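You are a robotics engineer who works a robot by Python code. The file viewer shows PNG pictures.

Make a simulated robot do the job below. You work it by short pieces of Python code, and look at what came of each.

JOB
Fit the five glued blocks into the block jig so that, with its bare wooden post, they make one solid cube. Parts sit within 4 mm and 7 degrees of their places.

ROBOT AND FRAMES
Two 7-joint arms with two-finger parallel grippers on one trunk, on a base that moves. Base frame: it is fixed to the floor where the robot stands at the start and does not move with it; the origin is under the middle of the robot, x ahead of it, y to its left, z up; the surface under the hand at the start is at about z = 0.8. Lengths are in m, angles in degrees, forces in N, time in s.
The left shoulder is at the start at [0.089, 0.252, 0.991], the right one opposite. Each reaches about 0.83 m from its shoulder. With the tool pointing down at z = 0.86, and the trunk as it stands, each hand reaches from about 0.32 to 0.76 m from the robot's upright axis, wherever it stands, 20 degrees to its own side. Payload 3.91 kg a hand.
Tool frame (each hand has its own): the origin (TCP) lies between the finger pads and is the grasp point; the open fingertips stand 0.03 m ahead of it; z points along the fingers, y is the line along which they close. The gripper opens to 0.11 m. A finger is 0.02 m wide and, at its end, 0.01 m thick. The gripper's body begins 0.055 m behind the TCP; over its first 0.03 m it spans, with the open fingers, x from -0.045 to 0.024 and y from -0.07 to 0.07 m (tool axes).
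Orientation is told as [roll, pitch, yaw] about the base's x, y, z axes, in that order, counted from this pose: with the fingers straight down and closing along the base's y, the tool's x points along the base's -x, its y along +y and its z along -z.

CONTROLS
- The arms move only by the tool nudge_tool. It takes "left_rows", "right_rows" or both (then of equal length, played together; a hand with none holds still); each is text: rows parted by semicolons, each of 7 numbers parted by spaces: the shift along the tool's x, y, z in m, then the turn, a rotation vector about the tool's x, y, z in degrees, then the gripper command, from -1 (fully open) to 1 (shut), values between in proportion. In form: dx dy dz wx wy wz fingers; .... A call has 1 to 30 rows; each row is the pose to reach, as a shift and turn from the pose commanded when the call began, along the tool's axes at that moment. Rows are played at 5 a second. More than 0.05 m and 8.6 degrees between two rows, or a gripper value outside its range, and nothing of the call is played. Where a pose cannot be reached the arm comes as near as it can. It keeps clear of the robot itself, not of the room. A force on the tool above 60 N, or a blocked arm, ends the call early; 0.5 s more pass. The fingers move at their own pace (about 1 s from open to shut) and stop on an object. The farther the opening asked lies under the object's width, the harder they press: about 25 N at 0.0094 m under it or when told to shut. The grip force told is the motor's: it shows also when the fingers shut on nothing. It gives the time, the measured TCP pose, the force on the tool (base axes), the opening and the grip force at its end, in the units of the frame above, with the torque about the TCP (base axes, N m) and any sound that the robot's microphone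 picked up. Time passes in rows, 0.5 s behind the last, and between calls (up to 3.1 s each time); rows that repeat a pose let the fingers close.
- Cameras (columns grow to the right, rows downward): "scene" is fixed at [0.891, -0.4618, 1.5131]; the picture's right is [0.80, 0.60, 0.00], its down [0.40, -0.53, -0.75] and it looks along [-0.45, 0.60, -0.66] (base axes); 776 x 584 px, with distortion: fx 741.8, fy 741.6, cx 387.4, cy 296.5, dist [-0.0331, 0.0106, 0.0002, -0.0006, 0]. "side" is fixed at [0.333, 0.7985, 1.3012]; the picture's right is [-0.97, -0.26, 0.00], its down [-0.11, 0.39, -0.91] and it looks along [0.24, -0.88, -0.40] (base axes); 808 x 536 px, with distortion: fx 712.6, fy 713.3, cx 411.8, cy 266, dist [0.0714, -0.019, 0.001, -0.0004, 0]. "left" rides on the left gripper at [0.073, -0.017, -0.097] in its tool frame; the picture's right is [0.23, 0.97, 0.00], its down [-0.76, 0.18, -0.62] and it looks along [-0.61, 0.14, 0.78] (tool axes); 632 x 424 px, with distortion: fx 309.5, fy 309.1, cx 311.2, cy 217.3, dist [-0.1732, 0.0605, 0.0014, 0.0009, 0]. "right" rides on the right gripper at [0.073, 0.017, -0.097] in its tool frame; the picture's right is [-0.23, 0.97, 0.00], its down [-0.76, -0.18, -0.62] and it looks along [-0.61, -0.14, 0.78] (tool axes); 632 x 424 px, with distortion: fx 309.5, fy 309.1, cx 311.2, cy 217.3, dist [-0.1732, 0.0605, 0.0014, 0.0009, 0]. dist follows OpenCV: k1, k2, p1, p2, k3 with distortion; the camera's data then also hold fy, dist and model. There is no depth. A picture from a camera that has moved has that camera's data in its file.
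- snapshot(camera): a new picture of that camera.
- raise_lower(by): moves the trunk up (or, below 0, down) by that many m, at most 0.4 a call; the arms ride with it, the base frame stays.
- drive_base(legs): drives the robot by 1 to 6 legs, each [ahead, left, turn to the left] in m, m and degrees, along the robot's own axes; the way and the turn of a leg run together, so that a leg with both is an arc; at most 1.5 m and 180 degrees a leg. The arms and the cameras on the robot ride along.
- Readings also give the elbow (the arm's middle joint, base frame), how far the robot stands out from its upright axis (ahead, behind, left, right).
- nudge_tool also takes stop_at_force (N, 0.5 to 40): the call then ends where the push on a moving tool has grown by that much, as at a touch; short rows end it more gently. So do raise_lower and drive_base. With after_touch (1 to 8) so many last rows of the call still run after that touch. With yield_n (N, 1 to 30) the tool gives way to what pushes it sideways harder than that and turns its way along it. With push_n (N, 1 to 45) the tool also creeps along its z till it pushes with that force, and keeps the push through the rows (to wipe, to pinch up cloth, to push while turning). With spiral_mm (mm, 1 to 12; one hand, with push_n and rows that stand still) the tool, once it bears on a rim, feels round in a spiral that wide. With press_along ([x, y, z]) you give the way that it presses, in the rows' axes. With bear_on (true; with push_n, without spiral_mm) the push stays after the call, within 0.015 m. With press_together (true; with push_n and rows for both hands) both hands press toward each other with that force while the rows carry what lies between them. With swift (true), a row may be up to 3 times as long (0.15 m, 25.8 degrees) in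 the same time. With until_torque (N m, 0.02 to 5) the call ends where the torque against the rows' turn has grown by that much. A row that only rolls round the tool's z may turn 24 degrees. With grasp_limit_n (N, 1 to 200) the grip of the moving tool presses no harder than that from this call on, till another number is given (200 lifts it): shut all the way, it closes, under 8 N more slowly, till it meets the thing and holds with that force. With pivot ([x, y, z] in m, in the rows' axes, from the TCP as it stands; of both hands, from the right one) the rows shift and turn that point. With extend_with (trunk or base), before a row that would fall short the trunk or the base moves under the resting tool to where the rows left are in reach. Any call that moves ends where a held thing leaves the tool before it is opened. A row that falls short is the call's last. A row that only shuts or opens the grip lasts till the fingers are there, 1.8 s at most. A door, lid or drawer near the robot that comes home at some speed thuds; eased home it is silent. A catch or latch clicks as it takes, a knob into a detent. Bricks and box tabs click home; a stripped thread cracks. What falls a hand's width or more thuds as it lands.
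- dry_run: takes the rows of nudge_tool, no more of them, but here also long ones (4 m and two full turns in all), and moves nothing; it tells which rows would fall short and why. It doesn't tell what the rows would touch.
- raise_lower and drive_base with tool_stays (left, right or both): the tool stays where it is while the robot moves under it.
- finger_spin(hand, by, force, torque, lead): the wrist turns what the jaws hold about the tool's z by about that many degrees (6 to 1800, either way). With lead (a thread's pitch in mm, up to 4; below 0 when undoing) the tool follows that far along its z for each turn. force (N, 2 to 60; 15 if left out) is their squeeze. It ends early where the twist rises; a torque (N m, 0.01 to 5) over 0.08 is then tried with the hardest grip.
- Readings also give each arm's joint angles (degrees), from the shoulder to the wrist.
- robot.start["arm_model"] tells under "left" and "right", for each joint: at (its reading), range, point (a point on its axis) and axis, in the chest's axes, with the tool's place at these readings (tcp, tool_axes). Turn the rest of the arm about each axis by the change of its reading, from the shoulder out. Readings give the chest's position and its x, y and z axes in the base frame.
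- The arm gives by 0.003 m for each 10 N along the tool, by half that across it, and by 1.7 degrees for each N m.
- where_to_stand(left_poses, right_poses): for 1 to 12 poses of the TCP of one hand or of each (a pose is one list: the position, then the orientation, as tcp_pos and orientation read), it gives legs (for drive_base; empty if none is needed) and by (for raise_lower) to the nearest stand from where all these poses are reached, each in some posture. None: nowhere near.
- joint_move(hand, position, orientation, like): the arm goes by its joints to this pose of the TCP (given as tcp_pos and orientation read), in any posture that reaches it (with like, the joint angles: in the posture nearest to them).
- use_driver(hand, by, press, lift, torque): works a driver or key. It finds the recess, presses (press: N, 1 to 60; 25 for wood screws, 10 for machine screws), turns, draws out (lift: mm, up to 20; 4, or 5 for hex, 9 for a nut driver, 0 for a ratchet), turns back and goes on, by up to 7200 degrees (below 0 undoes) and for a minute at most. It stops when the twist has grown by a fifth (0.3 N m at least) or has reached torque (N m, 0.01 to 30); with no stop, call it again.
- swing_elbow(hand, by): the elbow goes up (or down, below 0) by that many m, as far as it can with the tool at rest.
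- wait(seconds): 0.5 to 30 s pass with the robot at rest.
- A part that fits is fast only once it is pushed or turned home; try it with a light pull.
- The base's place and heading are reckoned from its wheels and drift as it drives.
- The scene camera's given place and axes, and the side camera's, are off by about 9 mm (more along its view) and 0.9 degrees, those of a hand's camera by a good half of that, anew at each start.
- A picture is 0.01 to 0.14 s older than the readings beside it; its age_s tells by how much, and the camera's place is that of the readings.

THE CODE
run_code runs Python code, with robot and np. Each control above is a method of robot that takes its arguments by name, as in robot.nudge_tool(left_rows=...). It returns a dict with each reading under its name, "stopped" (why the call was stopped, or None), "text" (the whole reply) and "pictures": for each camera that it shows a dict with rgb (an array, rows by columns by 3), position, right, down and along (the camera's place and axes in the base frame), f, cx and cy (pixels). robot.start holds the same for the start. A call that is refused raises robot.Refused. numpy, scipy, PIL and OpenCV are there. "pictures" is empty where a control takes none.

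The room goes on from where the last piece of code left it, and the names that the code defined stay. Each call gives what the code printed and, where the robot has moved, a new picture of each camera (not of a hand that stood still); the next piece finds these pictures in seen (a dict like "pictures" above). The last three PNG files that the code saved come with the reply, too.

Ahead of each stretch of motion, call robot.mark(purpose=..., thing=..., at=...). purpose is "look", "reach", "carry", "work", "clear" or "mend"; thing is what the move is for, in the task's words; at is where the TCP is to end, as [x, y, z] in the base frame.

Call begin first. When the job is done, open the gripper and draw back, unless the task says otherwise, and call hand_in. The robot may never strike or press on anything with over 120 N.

Request:
begin()

```text
The code runs in /workdir/runs/start0.
time: 0.0
left_tcp_pos: [0.3953, 0.2757, 1.1065]
left_orientation: [0.0, 0.1, 0.1]
left_force: [0.1, 0.3, 0.3]
left_ft_torque: [-0.01, -0.03, 0.02]
left_grip_width: 0.1101
left_grip_force: 0.0
left_joint angles: [20.7, 133.5, 50.2, 106.2, 138.5, -99.6, 46.2]
left_elbow: [0.1751, 0.4787, 1.2234]
right_tcp_pos: [0.4198, -0.1015, 1.1274]
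right_orientation: [0.0, 0.1, -0.1]
right_force: [0.1, 0.2, -0.2]
right_ft_torque: [0.0, -0.03, 0.02]
right_grip_width: 0.11
right_grip_force: 0.1
right_joint angles: [159.5, 24.4, -74.4, 91.9, -55.3, 115.2, -100.0]
right_elbow: [0.3489, -0.3613, 1.1696]
trunk travel left (down, up): [-0.25, 0.264]
robot x, y, heading: [-0.0005, -0.0004, -0.0]
stands out: [0.466, 0.321, 0.558, 0.435]
chest position: [0.0721, 0.0008, 1.0028]
chest axes: [[0.8068, 0.0, -0.5908], [0.0, 1.0, 0.0], [0.5908, 0.0, 0.8068]]
at 0 s; pictures: scene, right, left, side
```

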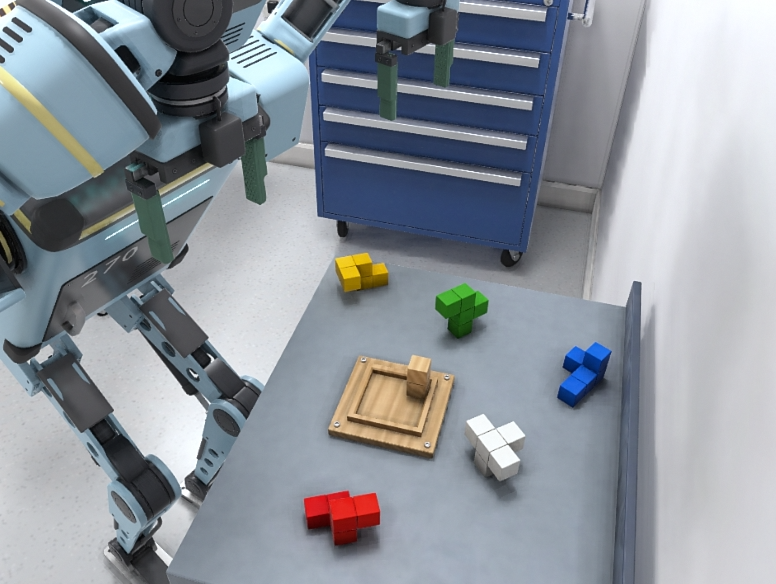

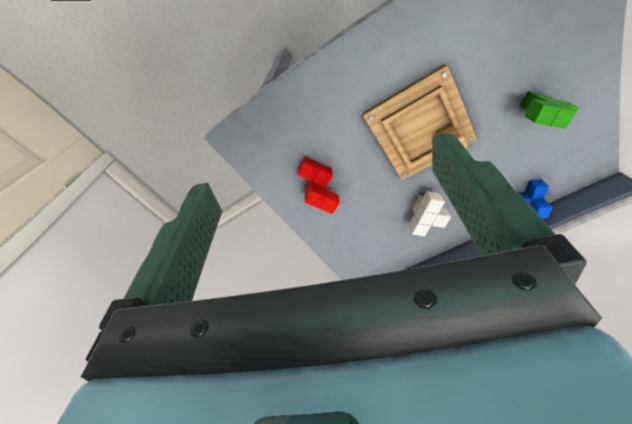

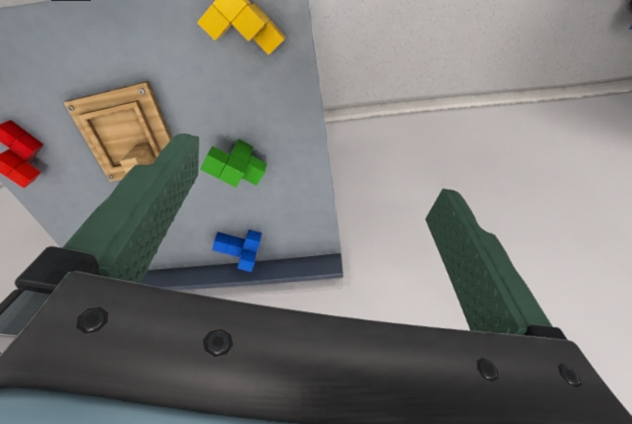

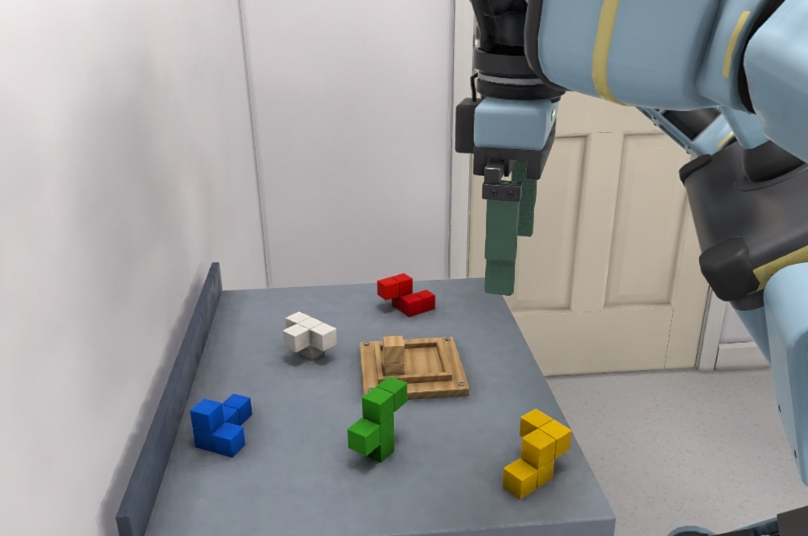

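```python
from PIL import Image
import cv2, os
print(robot.start.keys())
P=robot.start['pictures']
for k,v in P.items():
    print(k,{a:(b if a!='rgb' else b.shape) for a,b in v.items()})
    Image.fromarray(v['rgb']).save(f'start_{k}.png')
def crop(img,c,r,s=8):
    x,y=c
    pad=cv2.copyMakeBorder(img,200,200,200,200,cv2.BORDER_CONSTANT)
    a=pad[y-r+200:y+r+200,x-r+200:x+r+200]
    return cv2.resize(a,None,fx=s,fy=s,interpolation=cv2.INTER_CUBIC)
def grid(ims,n):
    while len(ims)%n: ims.append(np.zeros_like(ims[0]))
    return np.vstack([np.hstack(ims[i:i+n]) for i in range(0,len(ims),n)])
sc=P['scene']['rgb']; sd=P['side']['rgb']
Image.fromarray(grid([crop(sc,c,48,6) for c in [(361,273),(461,310),(585,373),(495,447),(342,517),(415,385)]],3)).save('a.png')
Image.fromarray(grid([crop(sd,c,52,6) for c in [(537,453),(378,420),(221,425),(310,336),(406,295),(400,362)]],3)).save('b.png')
print(os.getcwd())
print(robot.start['arm_model'])
```

```text
dict_keys(['stopped', 'text', 'time', 'left_tcp_pos', 'left_orientation', 'left_force', 'left_ft_torque', 'left_grip_width', 'left_grip_force', 'left_joint angles', 'left_elbow', 'right_tcp_pos', 'right_orientation', 'right_force', 'right_ft_torque', 'right_grip_width', 'right_grip_force', 'right_joint angles', 'right_elbow', 'trunk travel left (down, up)', 'robot x, y, heading', 'stands out', 'chest position', 'chest axes', 'pictures', 'arm_model'])
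scene {'position': array([ 0.891 , -0.4618,  1.5131]), 'right': array([0.8002, 0.5997, 0.    ]), 'down': array([ 0.3969, -0.5295, -0.7497]), 'along': array([-0.4496,  0.5999, -0.6618]), 'f': 741.8, 'cx': 387.4, 'cy': 296.5, 'fy': 741.6, 'dist': array([-0.0331,  0.0106,  0.0002, -0.0006,  0.    ]), 'model': 'radial', 'age_s': 0.094, 'rgb': (584, 776, 3)}
right {'position': array([ 0.3461, -0.0843,  1.2239]), 'right': array([2.295e-01, 9.733e-01, 9.000e-04]), 'down': array([ 0.7613, -0.18  ,  0.6229]), 'along': array([ 0.6064, -0.1423, -0.7823]), 'f': 309.5, 'cx': 311.2, 'cy': 217.3, 'fy': 309.1, 'dist': array([-0.1732,  0.0605,  0.0014,  0.0009,  0.    ]), 'model': 'radial', 'age_s': 0.042, 'rgb': (424, 632, 3)}
left {'position': array([0.3213, 0.2592, 1.2022]), 'right': array([-0.2284,  0.9736, -0.0019]), 'down': array([0.7606, 0.1797, 0.6239]), 'along': array([ 0.6077,  0.1411, -0.7815]), 'f': 309.5, 'cx': 311.2, 'cy': 217.3, 'fy': 309.1, 'dist': array([-0.1732,  0.0605,  0.0014,  0.0009,  0.    ]), 'model': 'radial', 'age_s': 0.03, 'rgb': (424, 632, 3)}
side {'position': array([0.333 , 0.7985, 1.3012]), 'right': array([-0.9651, -0.2618,  0.    ]), 'down': array([-0.106 ,  0.3907, -0.9144]), 'along': array([ 0.2394, -0.8825, -0.4048]), 'f': 712.6, 'cx': 411.8, 'cy': 266.0, 'fy': 713.3, 'dist': array([ 0.0714, -0.019 ,  0.001 , -0.0004,  0.    ]), 'model': 'radial', 'age_s': 0.058, 'rgb': (536, 808, 3)}
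/workdir/runs/start0
{'left': {'at': [20.75, 133.49, 50.2, 106.24, 138.54, -99.56, 46.17], 'range': [[-66.0, 170.0], [-23.0, 147.0], [-147.0, 147.0], [2.0, 144.0], [-164.0, 164.0], [-115.0, 115.0], [-172.0, 172.0]], 'point': [[0.02, 0.182, 0.0], [0.02, 0.252, 0.0], [-0.0043, 0.3244, 0.0643], [-0.0491, 0.4776, 0.2366], [-0.0082, 0.4242, 0.3143], [0.0865, 0.2758, 0.4268], [0.119, 0.2758, 0.3824]], 'axis': [[0.0, -1.0, 0.0], [0.9352, 0.0, 0.3542], [0.2438, -0.7255, -0.6436], [0.883, 0.4405, -0.1621], [-0.4533, 0.7106, -0.5382], [-0.5811, -0.6934, -0.4261], [-0.5913, 0.0, 0.8065]], 'slides': [False, False, False, False, False, False, False], 'tcp': [0.1988, 0.2758, 0.2735], 'tool_axes': [[-0.8065, -0.0012, -0.5913], [-0.001, 1.0, -0.0007], [0.5913, 0.0, -0.8065]]}, 'right': {'at': [159.55, 24.37, -74.43, 91.93, -55.27, 115.16, -100.04], 'range': [[-66.0, 170.0], [-23.0, 147.0], [-147.0, 147.0], [2.0, 144.0], [-164.0, 164.0], [-115.0, 115.0], [-172.0, 172.0]], 'point': [[0.02, -0.182, 0.0], [0.02, -0.252, 0.0], [0.0518, -0.2932, 0.0852], [0.1225, -0.363, 0.298], [0.1199, -0.2869, 0.3671], [0.0941, -0.1008, 0.4584], [0.1266, -0.1008, 0.414]], 'axis': [[0.0, -1.0, 0.0], [0.937, 0.0, -0.3494], [0.3183, -0.4127, 0.8535], [-0.9413, -0.2445, 0.2328], [-0.1232, 0.8908, 0.4373], [-0.7946, 0.1754, -0.5813], [0.5905, 0.0006, -0.807]], 'slides': [False, False, False, False, False, False, False], 'tcp': [0.2063, -0.1007, 0.3051], 'tool_axes': [[-0.807, 0.0011, -0.5905], [0.0006, 1.0, 0.0012], [0.5905, 0.0006, -0.807]]}}
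at 0 s; pictures: start_side.png, a.png, b.png
```

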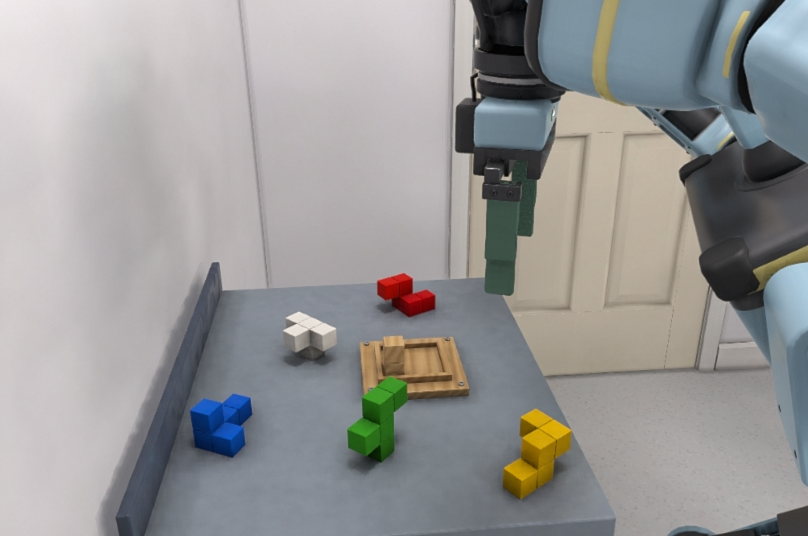

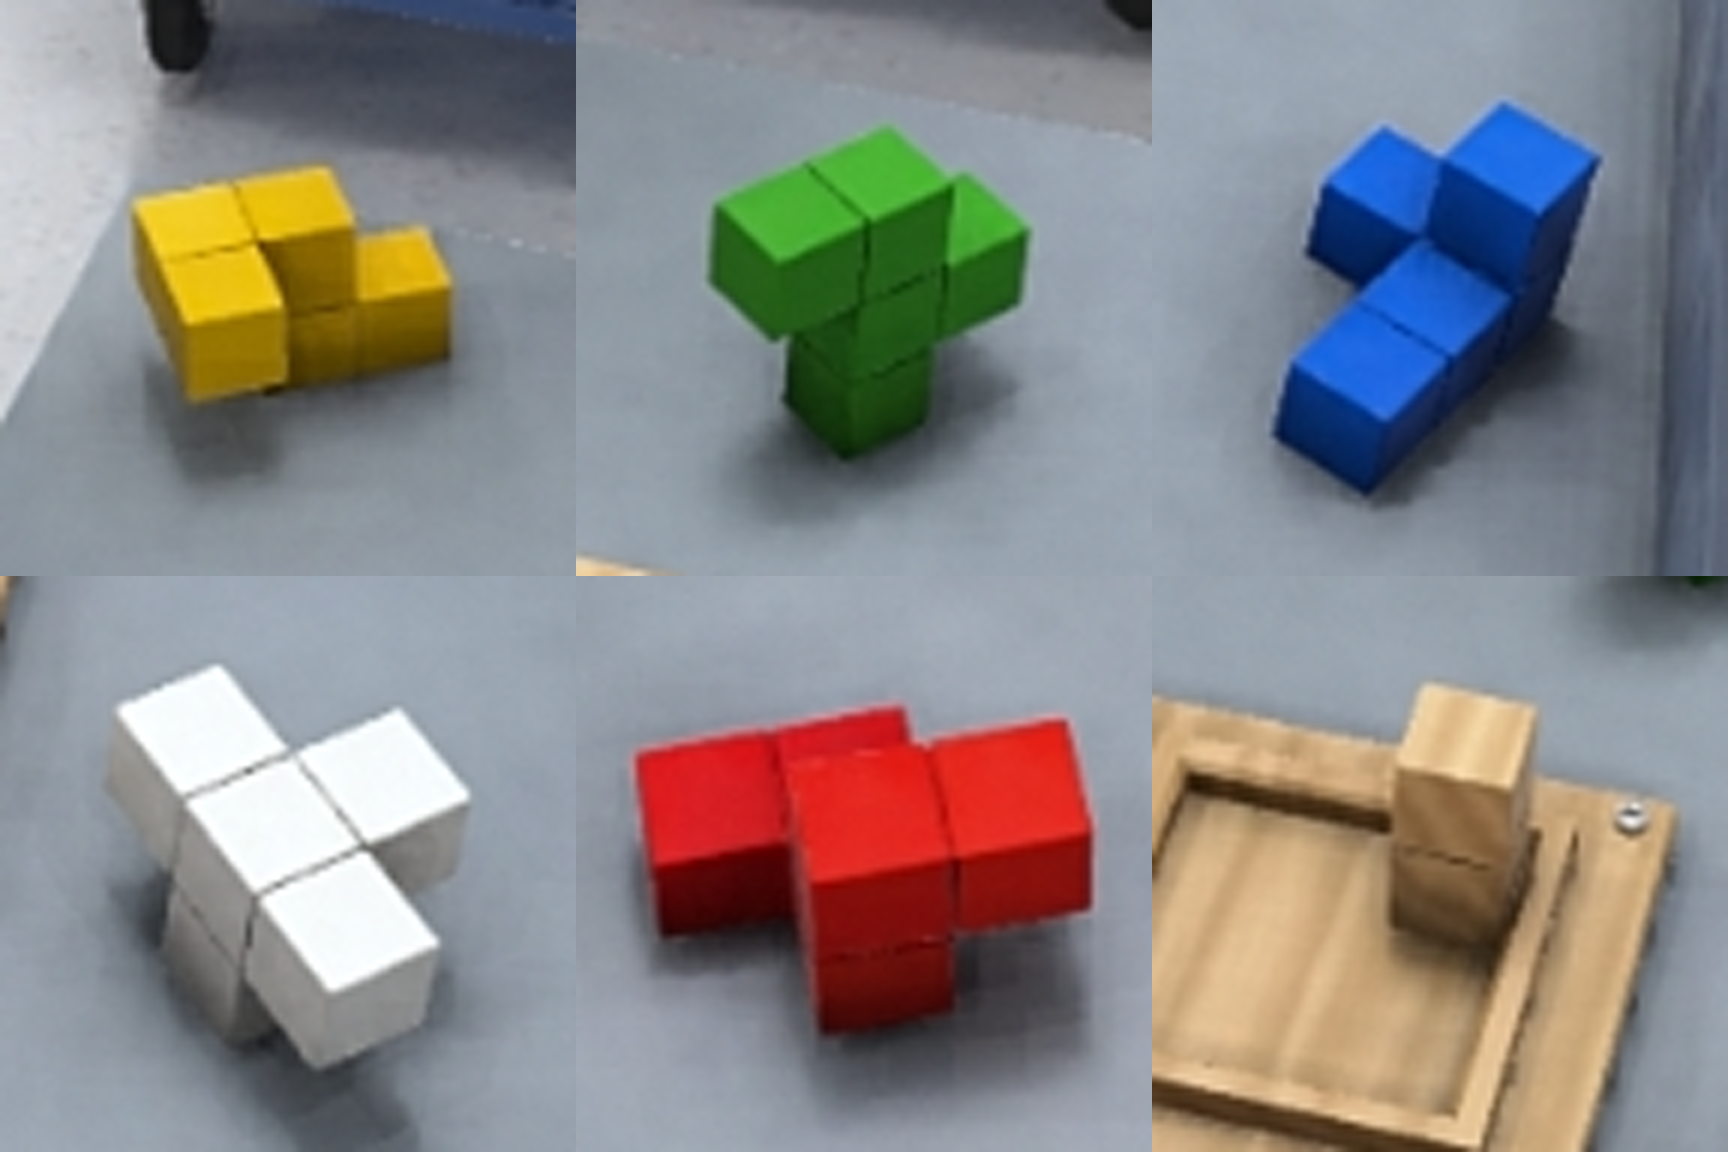

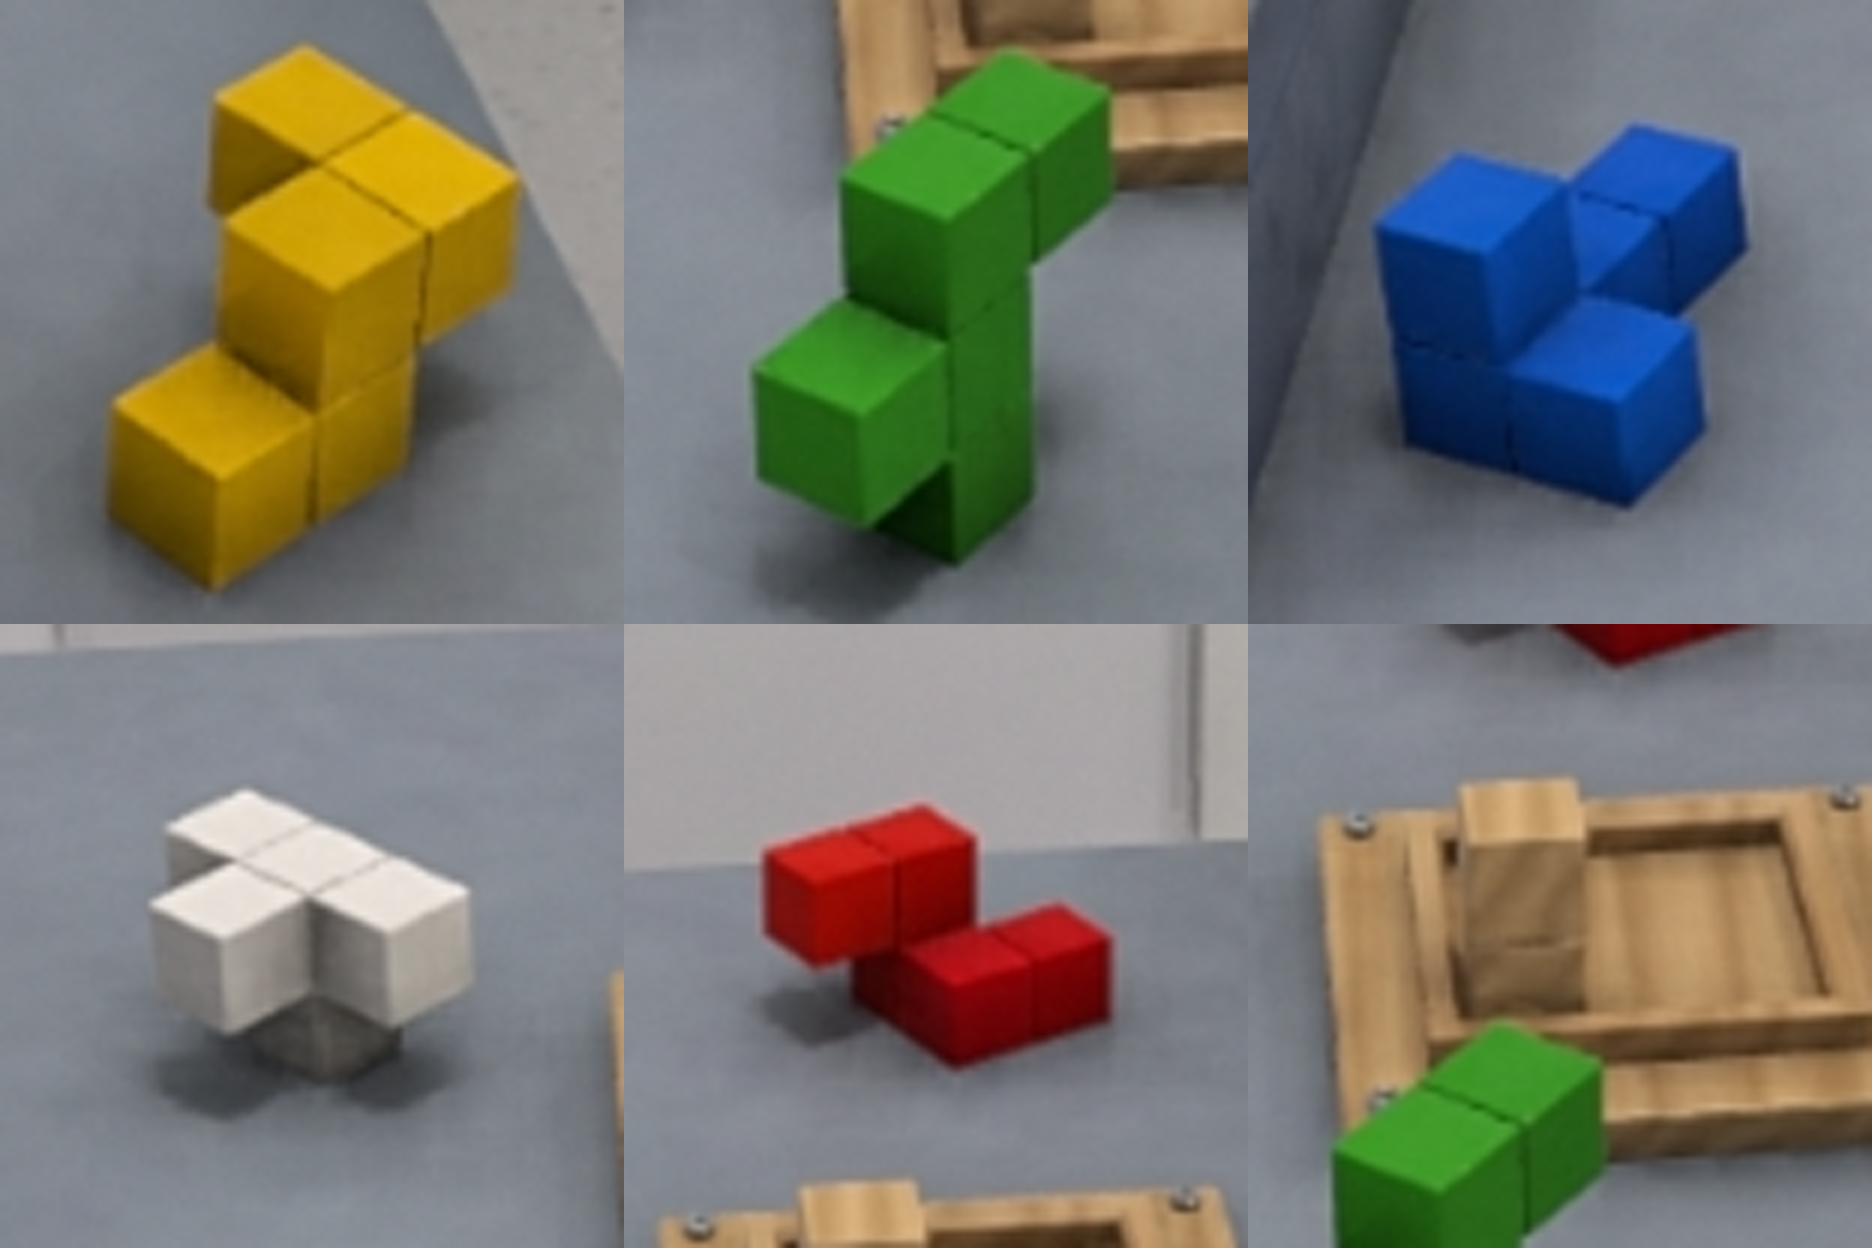

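```python
def snap(cam,n=1):
    acc=None
    for i in range(n):
        r=robot.snapshot(camera=cam)
        p=r['pictures'][cam]
        acc=p['rgb'].astype(float) if acc is None else acc+p['rgb']
    p=dict(p); p['rgb']=np.clip(acc/n+0.5,0,255).astype(np.uint8); p['rgbf']=acc/n
    p['read']={k:v for k,v in r.items() if k not in('pictures',)}
    return p
V0={c:snap(c,5) for c in ['scene','side','left','right']}
for k,v in V0.items(): print(k,v['position'],v['along'])
print(V0['left']['read']['text'])
L=V0['left']['rgb'];R=V0['right']['rgb']
Image.fromarray(grid([crop(L,c,55,5) for c in [(242,30),(233,163),(238,250),(20,153),(120,130)]],3)).save('a.png')
Image.fromarray(grid([crop(R,c,55,5) for c in [(550,110),(535,200),(430,213),(319,185),(420,122)]],3)).save('b.png')
```

```text
scene [ 0.891  -0.4618  1.5131] [-0.4496  0.5999 -0.6618]
side [0.333  0.7985 1.3012] [ 0.2394 -0.8825 -0.4048]
left [0.3213 0.2592 1.2022] [ 0.6077  0.1411 -0.7815]
right [ 0.3461 -0.0843  1.2239] [ 0.6064 -0.1423 -0.7823]
taken
at 0 s; pictures: a.png, b.png
```

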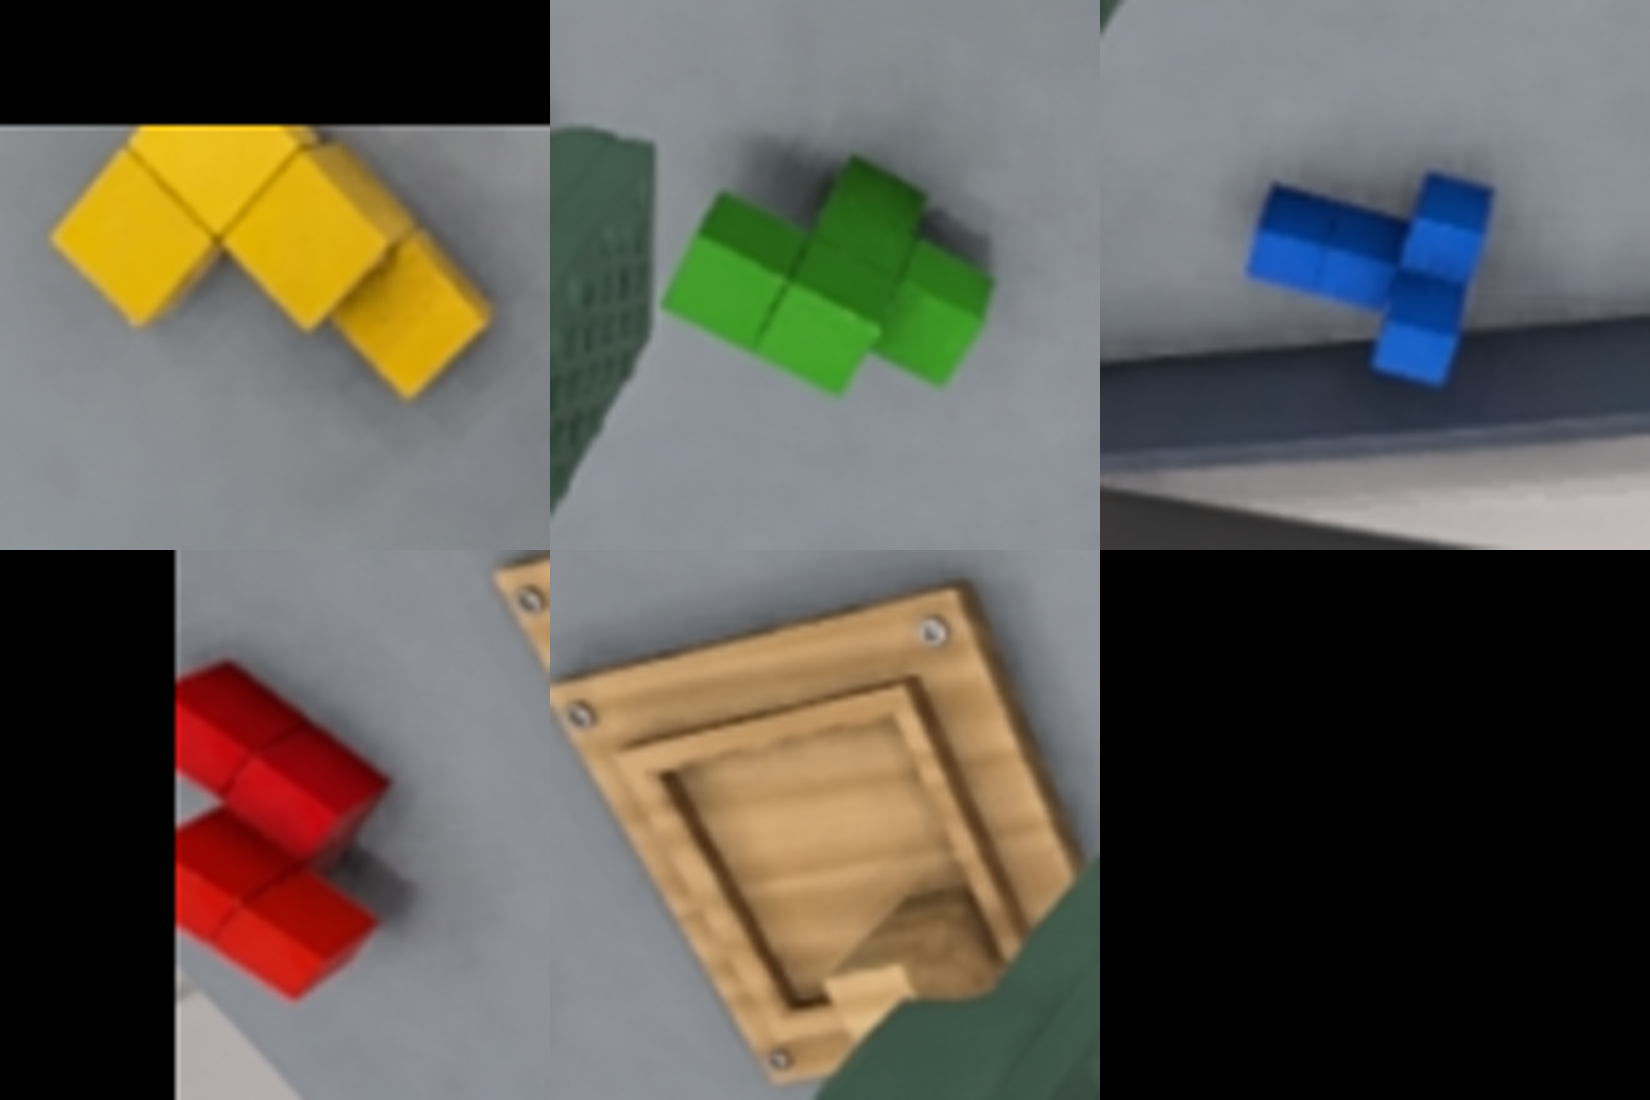

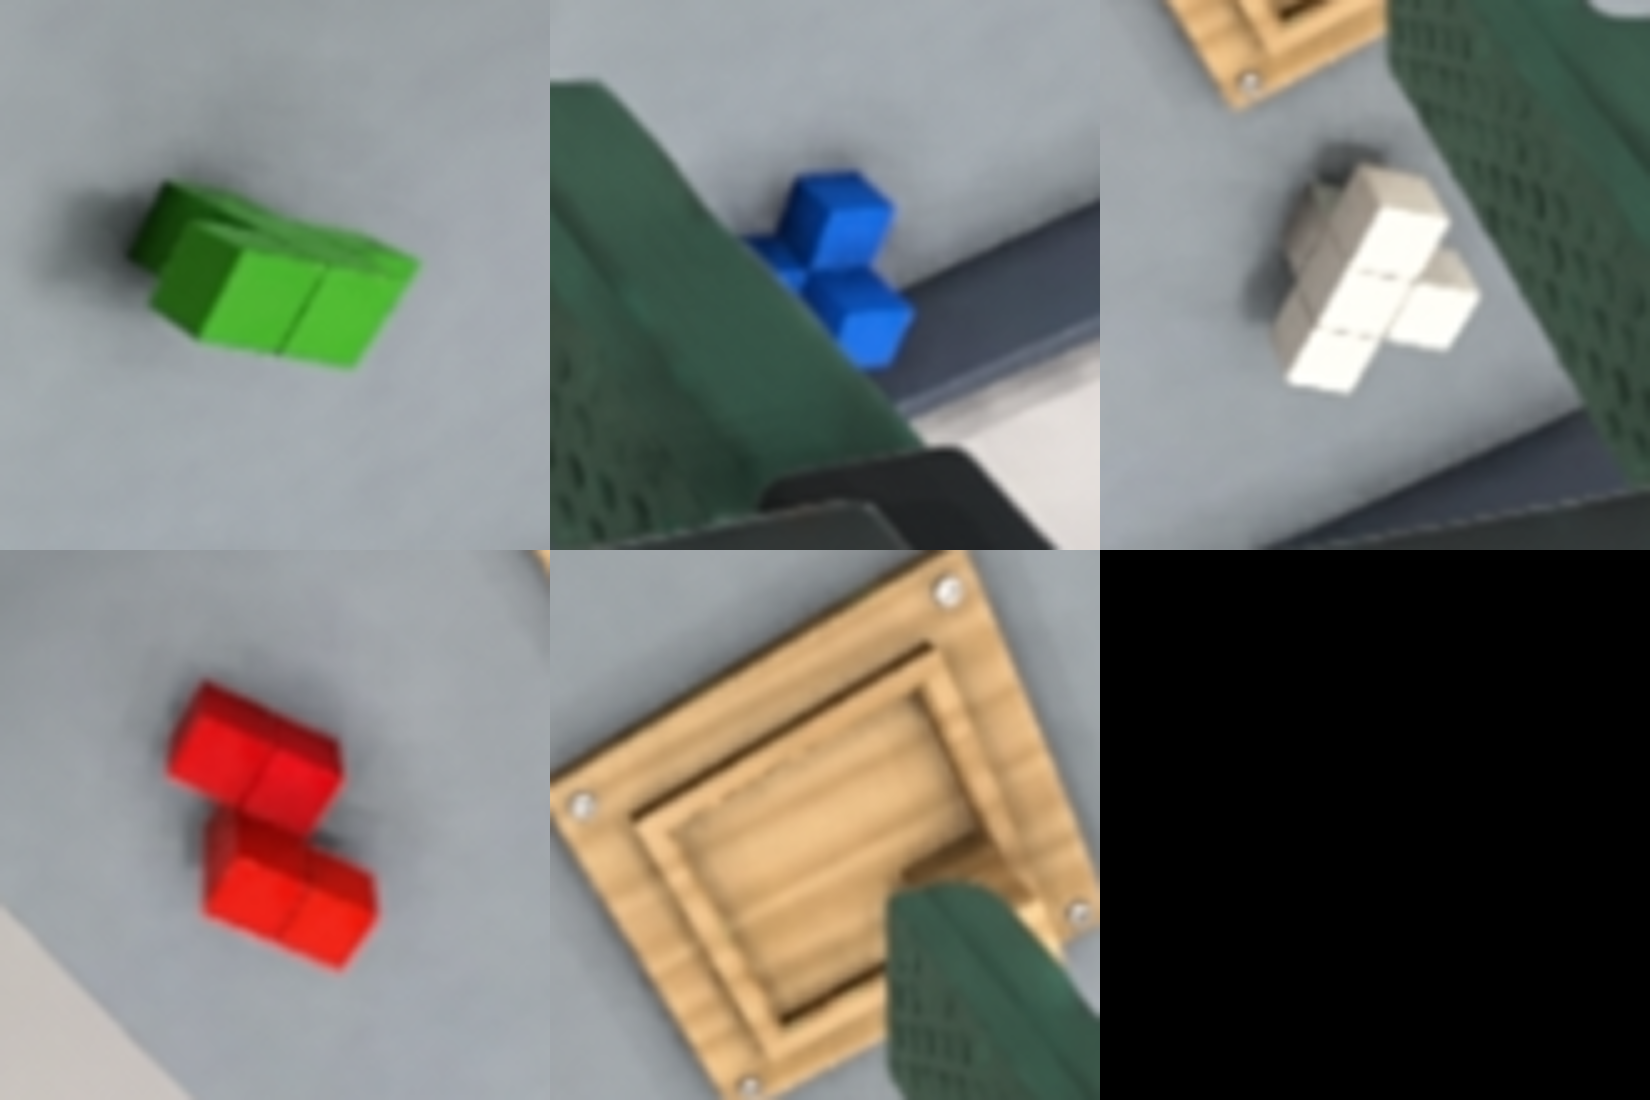

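```python
import itertools
from scipy.spatial.transform import Rotation as Rot
from scipy.optimize import least_squares
SH={'yellow':[(0,0,0),(1,0,0),(0,0,1),(-1,0,1),(-1,-1,1)],
'green':[(0,0,0),(0,0,1),(0,0,2),(-1,0,2),(1,0,1)],
'blue':[(0,0,0),(0,0,1),(-1,0,0),(0,-1,0),(0,-2,0)],
'white':[(0,0,0),(0,0,1),(0,1,1),(0,-1,1),(1,0,1)],
'red':[(0,0,0),(0,1,0),(-1,1,0),(0,0,1),(1,0,1)]}
names=list(SH)
rots=[np.round(m).astype(int) for m in Rot.create_group('O').as_matrix()]
post={(2,2,0),(2,2,1)}
pl={}
for n in names:
    pl[n]={}
    for M in sorted(rots,key=lambda m:-m[2,2]):
        c=np.array(SH[n])@M.T
        for t in itertools.product(range(-2,5),repeat=3):
            d=c+t
            if d.min()>=0 and d.max()<=2:
                s=frozenset(map(tuple,d.tolist()))
                if not s&post: pl[n].setdefault(s,(M,t))
sols=[]
def rec(i,used,cur):
    if i==5: sols.append(list(cur)); return
    for s,(M,t) in pl[names[i]].items():
        if not s&used: rec(i+1,used|s,cur+[(s,M,t)])
rec(0,frozenset(post),[])
print(len(sols))
for so in sols:
    print('upright',[int(M[2,2]) for s,M,t in so])
    if sum(M[2,2]==1 for s,M,t in so)>=3:
        g=np.full((3,3,3),'P')
        for n,(s,M,t) in zip(names,so):
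            for c in s: g[c]=n[0]
            print(n,M.tolist(),t)
        for j in (2,1,0): print('   '.join(' '.join(g[i,j,k] for i in range(3)) for k in range(3)))

pts={'scene':(48,6,576,3,[(361,273),(461,310),(585,373),(495,447),(342,517)],{
'yellow':(0,[((-1.5,.5,2),(133,200)),((.5,.5,2),(330,167)),((.5,-.5,2),(353,222)),((-1.5,-1.5,2),(190,323)),((-.5,-1.5,2),(283,303)),((-1.5,-1.5,1),(193,403)),((1.5,.5,1),(427,227)),((1.5,-.5,1),(452,285)),((1.5,-.5,0),(450,358))]),
'green':(1,[((-1.5,.5,3),(716,205)),((-1.5,-.5,3),(778,262)),((.5,.5,3),(888,126)),((.5,-.5,3),(953,183)),((1.5,-.5,2),(1030,230)),((1.5,-.5,1),(1022,300)),((-.5,-.5,0),(848,460)),((.5,-.5,0),(925,420)),((-.5,.5,0),(785,402))]),
'blue':(2,[((-.5,.5,2),(1503,102)),((.5,.5,2),(1600,158)),((.5,-.5,2),(1540,213)),((-1.5,.5,1),(1385,127)),((-1.5,-.5,1),(1323,182)),((-.5,-2.5,1),(1292,362)),((.5,-2.5,1),(1385,422)),((.5,-2.5,0),(1368,494)),((-.5,-2.5,0),(1274,435))]),
'white':(3,[((-.5,1.5,2),(117,710)),((.5,1.5,2),(219,665)),((1.5,.5,2),(400,709)),((1.5,-.5,2),(470,797)),((.5,-1.5,2),(439,942)),((-.5,-1.5,2),(331,991)),((-.5,-1.5,1),(318,1069)),((-.5,-.5,0),(232,1045))]),
'red':(4,[((-1.5,1.5,1),(636,755)),((.5,1.5,1),(905,706)),((-1.5,.5,0),(660,938)),((1.5,.5,2),(1067,718)),((1.5,-.5,2),(1092,828)),((1.5,-.5,1),(1090,908)),((-.5,-.5,2),(812,882)),((-.5,-.5,0),(820,1035)),((.5,-.5,0),(953,1010))])}),
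'side':(52,6,624,3,[(537,453),(378,420),(221,425),(310,336),(406,295)],{
'yellow':(0,[((-1.5,-1.5,2),(305,45)),((-.5,-1.5,2),(215,97)),((-1.5,.5,2),(518,180)),((.5,.5,2),(332,292)),((.5,-.5,2),(227,220)),((1.5,.5,1),(220,478)),((1.5,-.5,1),(113,402)),((1.5,.5,0),(213,592)),((1.5,-.5,0),(108,515))]),
'green':(1,[((-1.5,-.5,3),(1010,48)),((-1.5,.5,3),(1110,90)),((.5,.5,3),(948,220)),((.5,-.5,3),(842,177)),((1.5,.5,2),(860,415)),((1.5,-.5,2),(753,368)),((1.5,.5,1),(865,527)),((.5,.5,0),(957,567)),((-.5,.5,0),(1033,495))]),
'blue':(2,[((.5,.5,2),(1377,227)),((.5,-.5,2),(1460,152)),((-.5,.5,2),(1483,253)),((-.5,-.5,2),(1566,180)),((.5,-2.5,1),(1635,124)),((-.5,-2.5,1),(1735,147)),((-1.5,.5,1),(1618,400)),((-1.5,.5,0),(1630,507)),((.5,.5,0),(1405,445))]),
'white':(3,[((.5,-1.5,2),(166,827)),((-.5,-1.5,2),(245,789)),((-.5,1.5,2),(468,890)),((.5,1.5,2),(388,932)),((1.5,.5,2),(222,937)),((1.5,-.5,2),(151,905)),((1.5,.5,1),(228,1035)),((.5,.5,0),(322,1083))]),
'red':(4,[((1.5,-.5,2),(765,852)),((1.5,.5,2),(815,884)),((-.5,-.5,2),(922,804)),((-.5,.5,2),(975,836)),((-1.5,1.5,1),(1112,938)),((-1.5,1.5,0),(1110,1020)),((.5,1.5,0),(957,1069)),((.5,1.5,1),(955,985))])}),
'left':(55,5,550,3,[(242,30),(233,163),(238,250),(20,153)],{
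'yellow':(0,[((-1.5,-1.5,2),(51,238)),((-.5,-1.5,2),(137,327)),((.5,-.5,2),(310,331)),((.5,.5,2),(388,245)),((1.5,-.5,1),(408,400)),((1.5,.5,1),(485,325))]),
'green':(1,[((-1.5,-.5,3),(661,303)),((.5,-.5,3),(838,397)),((.5,.5,3),(878,330)),((-1.5,.5,2),(724,192)),((-.5,.5,0),(853,154)),((1.5,.5,1),(995,282)),((1.5,-.5,2),(943,388))]),
'blue':(2,[((-.5,-2.5,0),(1274,183)),((.5,-2.5,1),(1246,274)),((-1.5,-.5,0),(1429,173)),((-1.5,.5,0),(1495,188)),((.5,.5,2),(1443,386)),((.5,-.5,2),(1372,370))]),
'red':(3,[((-1.5,1.5,0),(228,660)),((.5,1.5,0),(391,782)),((1.5,.5,1),(379,920)),((1.5,-.5,2),(295,1001))])}),
'right':(55,5,550,3,[(550,110),(535,200),(430,213),(319,185)],{
'green':(0,[((.5,.5,3),(421,263)),((.5,-.5,3),(354,369)),((-1.5,-.5,3),(198,338)),((-1.5,.5,3),(245,247)),((-.5,.5,0),(168,180))]),
'white':(2,[((-.5,1.5,2),(1385,205)),((.5,1.5,2),(1449,216)),((1.5,.5,2),(1480,293)),((1.5,-.5,2),(1448,350)),((.5,-1.5,2),(1349,394)),((-.5,-1.5,2),(1287,382))]),
'red':(3,[((-1.5,1.5,0),(206,681)),((-1.5,.5,1),(165,772)),((1.5,-.5,2),(341,971)),((-.5,-.5,2),(203,912)),((1.5,.5,2),(379,915))])})}
obs=[]
for cam,(r,s,T,nc,cs,d) in pts.items():
    for n,(ti,l) in d.items():
        for X,(u,v) in l:
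            u-=T*(ti%nc); v-=T*(ti//nc)
            obs.append((cam,n,np.array(X,float),np.array([(u+.5)/s-.5+cs[ti][0]-r,(v+.5)/s-.5+cs[ti][1]-r])))
def campose(v,d=np.zeros(6)):
    Rm=np.array([v['right'],v['down'],v['along']]).T
    U,_,Vt=np.linalg.svd(Rm); Rm=U@Vt
    return Rm@Rot.from_rotvec(d[3:]).as_matrix(), np.array(v['position'])+Rm@d[:3]
def proj(v,X,d=np.zeros(6)):
    Rm,p=campose(v,d)
    Y=(np.atleast_2d(X)-p)@Rm
    x=Y[:,0]/Y[:,2];y=Y[:,1]/Y[:,2];r2=x*x+y*y
    k1,k2,p1,p2,k3=v['dist']
    f=1+k1*r2+k2*r2*r2+k3*r2**3
    xd=x*f+2*p1*x*y+p2*(r2+2*x*x); yd=y*f+p1*(r2+2*y*y)+2*p2*x*y
    return np.stack([v['f']*xd+v['cx'],v['fy']*yd+v['cy']],1)
def ray(v,uv,d=np.zeros(6)):
    Rm,p=campose(v,d)
    K=np.array([[v['f'],0,v['cx']],[0,v['fy'],v['cy']],[0,0,1]])
    q=cv2.undistortPointsIter(np.array([[uv]],float),K,np.array(v['dist']),None,None,(3,50,1e-9))[0,0]
    return p,Rm@np.array([q[0],q[1],1])
def onz(v,uv,z,d=np.zeros(6)):
    p,r=ray(v,uv,d); return p+r*(z-p[2])/r[2]
def Rz(a): c,s=np.cos(a),np.sin(a); return np.array([[c,-s,0],[s,c,0],[0,0,1]])
cams=['scene','side','left','right']
x0=[0.03,0.8]
for n in names:
    o=[q for q in obs if q[0]=='scene' and q[1]==n]
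    W=np.array([onz(V0['scene'],q[3],0.8+0.03*q[2][2])[:2] for q in o]); A=np.array([q[2][:2]*0.03 for q in o])
    a=(A-A.mean(0))@[1,1j]; w=(W-W.mean(0))@[1,1j]; th=np.angle((w*a.conj()).sum())
    x0+=list(W.mean(0)-Rz(th)[:2,:2]@A.mean(0))+[th]
x0=np.array(x0+[0]*24)
def res(x):
    out=[]
    for cam,n,X,uv in obs:
        i=names.index(n); q=x[2+3*i:5+3*i]; j=cams.index(cam)
        W=Rz(q[2])@X*x[0]+[q[0],q[1],x[1]]
        out+=list((proj(V0[cam],W,x[17+6*j:23+6*j])[0]-uv)/0.5)
    for j in range(4):
        k=1 if j<2 else .55
        out+=list(x[17+6*j:20+6*j]/(0.005*k))+list(x[20+6*j:23+6*j]/(np.radians(.52)*k))
    return np.array(out)
r=least_squares(res,x0,loss='soft_l1',x_scale=0.01); x=r.x
print('rms',np.sqrt(np.mean(res(x)[:-24]**2))*.5,'size,z',x[:2])
for i,n in enumerate(names): print(n,x[2+3*i:4+3*i].round(4),np.degrees(x[4+3*i]).round(1))
for j,c in enumerate(cams): print(c,(x[17+6*j:20+6*j]*1000).round(1),np.degrees(x[20+6*j:23+6*j]).round(2))
print(np.sqrt(np.diag(np.linalg.inv(r.jac.T@r.jac)))[:17].round(4))
xb=x.copy()
Image.fromarray(np.hstack([crop(V0['scene']['rgb'],(392,402),70,7),crop(V0['side']['rgb'],(414,366),70,7)])).save('a.png')
```

```text
1
upright [1, 1, 1, 1, 1]
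yellow [[-1, 0, 0], [0, -1, 0], [0, 0, 1]] (1, 0, 1)
green [[0, -1, 0], [1, 0, 0], [0, 0, 1]] (0, 1, 0)
blue [[0, 1, 0], [-1, 0, 0], [0, 0, 1]] (2, 0, 0)
white [[0, 1, 0], [-1, 0, 0], [0, 0, 1]] (1, 2, 1)
red [[1, 0, 0], [0, 1, 0], [0, 0, 1]] (1, 1, 0)
r r P   g w P   w w w
g r b   g r r   g w y
b b b   y y b   g y y
rms 0.48936475930164897 size,z [0.02417414 0.80346362]
yellow [0.3659 0.1987] 54.4
green [0.5342 0.2027] 70.1
blue [0.7185 0.2336] -7.2
white [0.6835 0.0308] 64.4
red [ 0.6056 -0.138 ] 49.5
scene [ 0.1 -0.9 -0.2] [ 0.36  0.72 -0.58]
side [-0.  -0.2 -2.3] [ 0.02 -0.12  0.23]
left [-2.3 -3.   7.3] [-0.22 -0.44 -0.11]
right [ 1.1  1.5 -5.1] [-0.14  0.1  -0.01]
[0.0001 0.0039 0.0028 0.0024 0.0055 0.0028 0.0024 0.0076 0.0031 0.0025
 0.006  0.003  0.0024 0.0065 0.0029 0.0025 0.0067]
at 0 s; pictures: a.png
```

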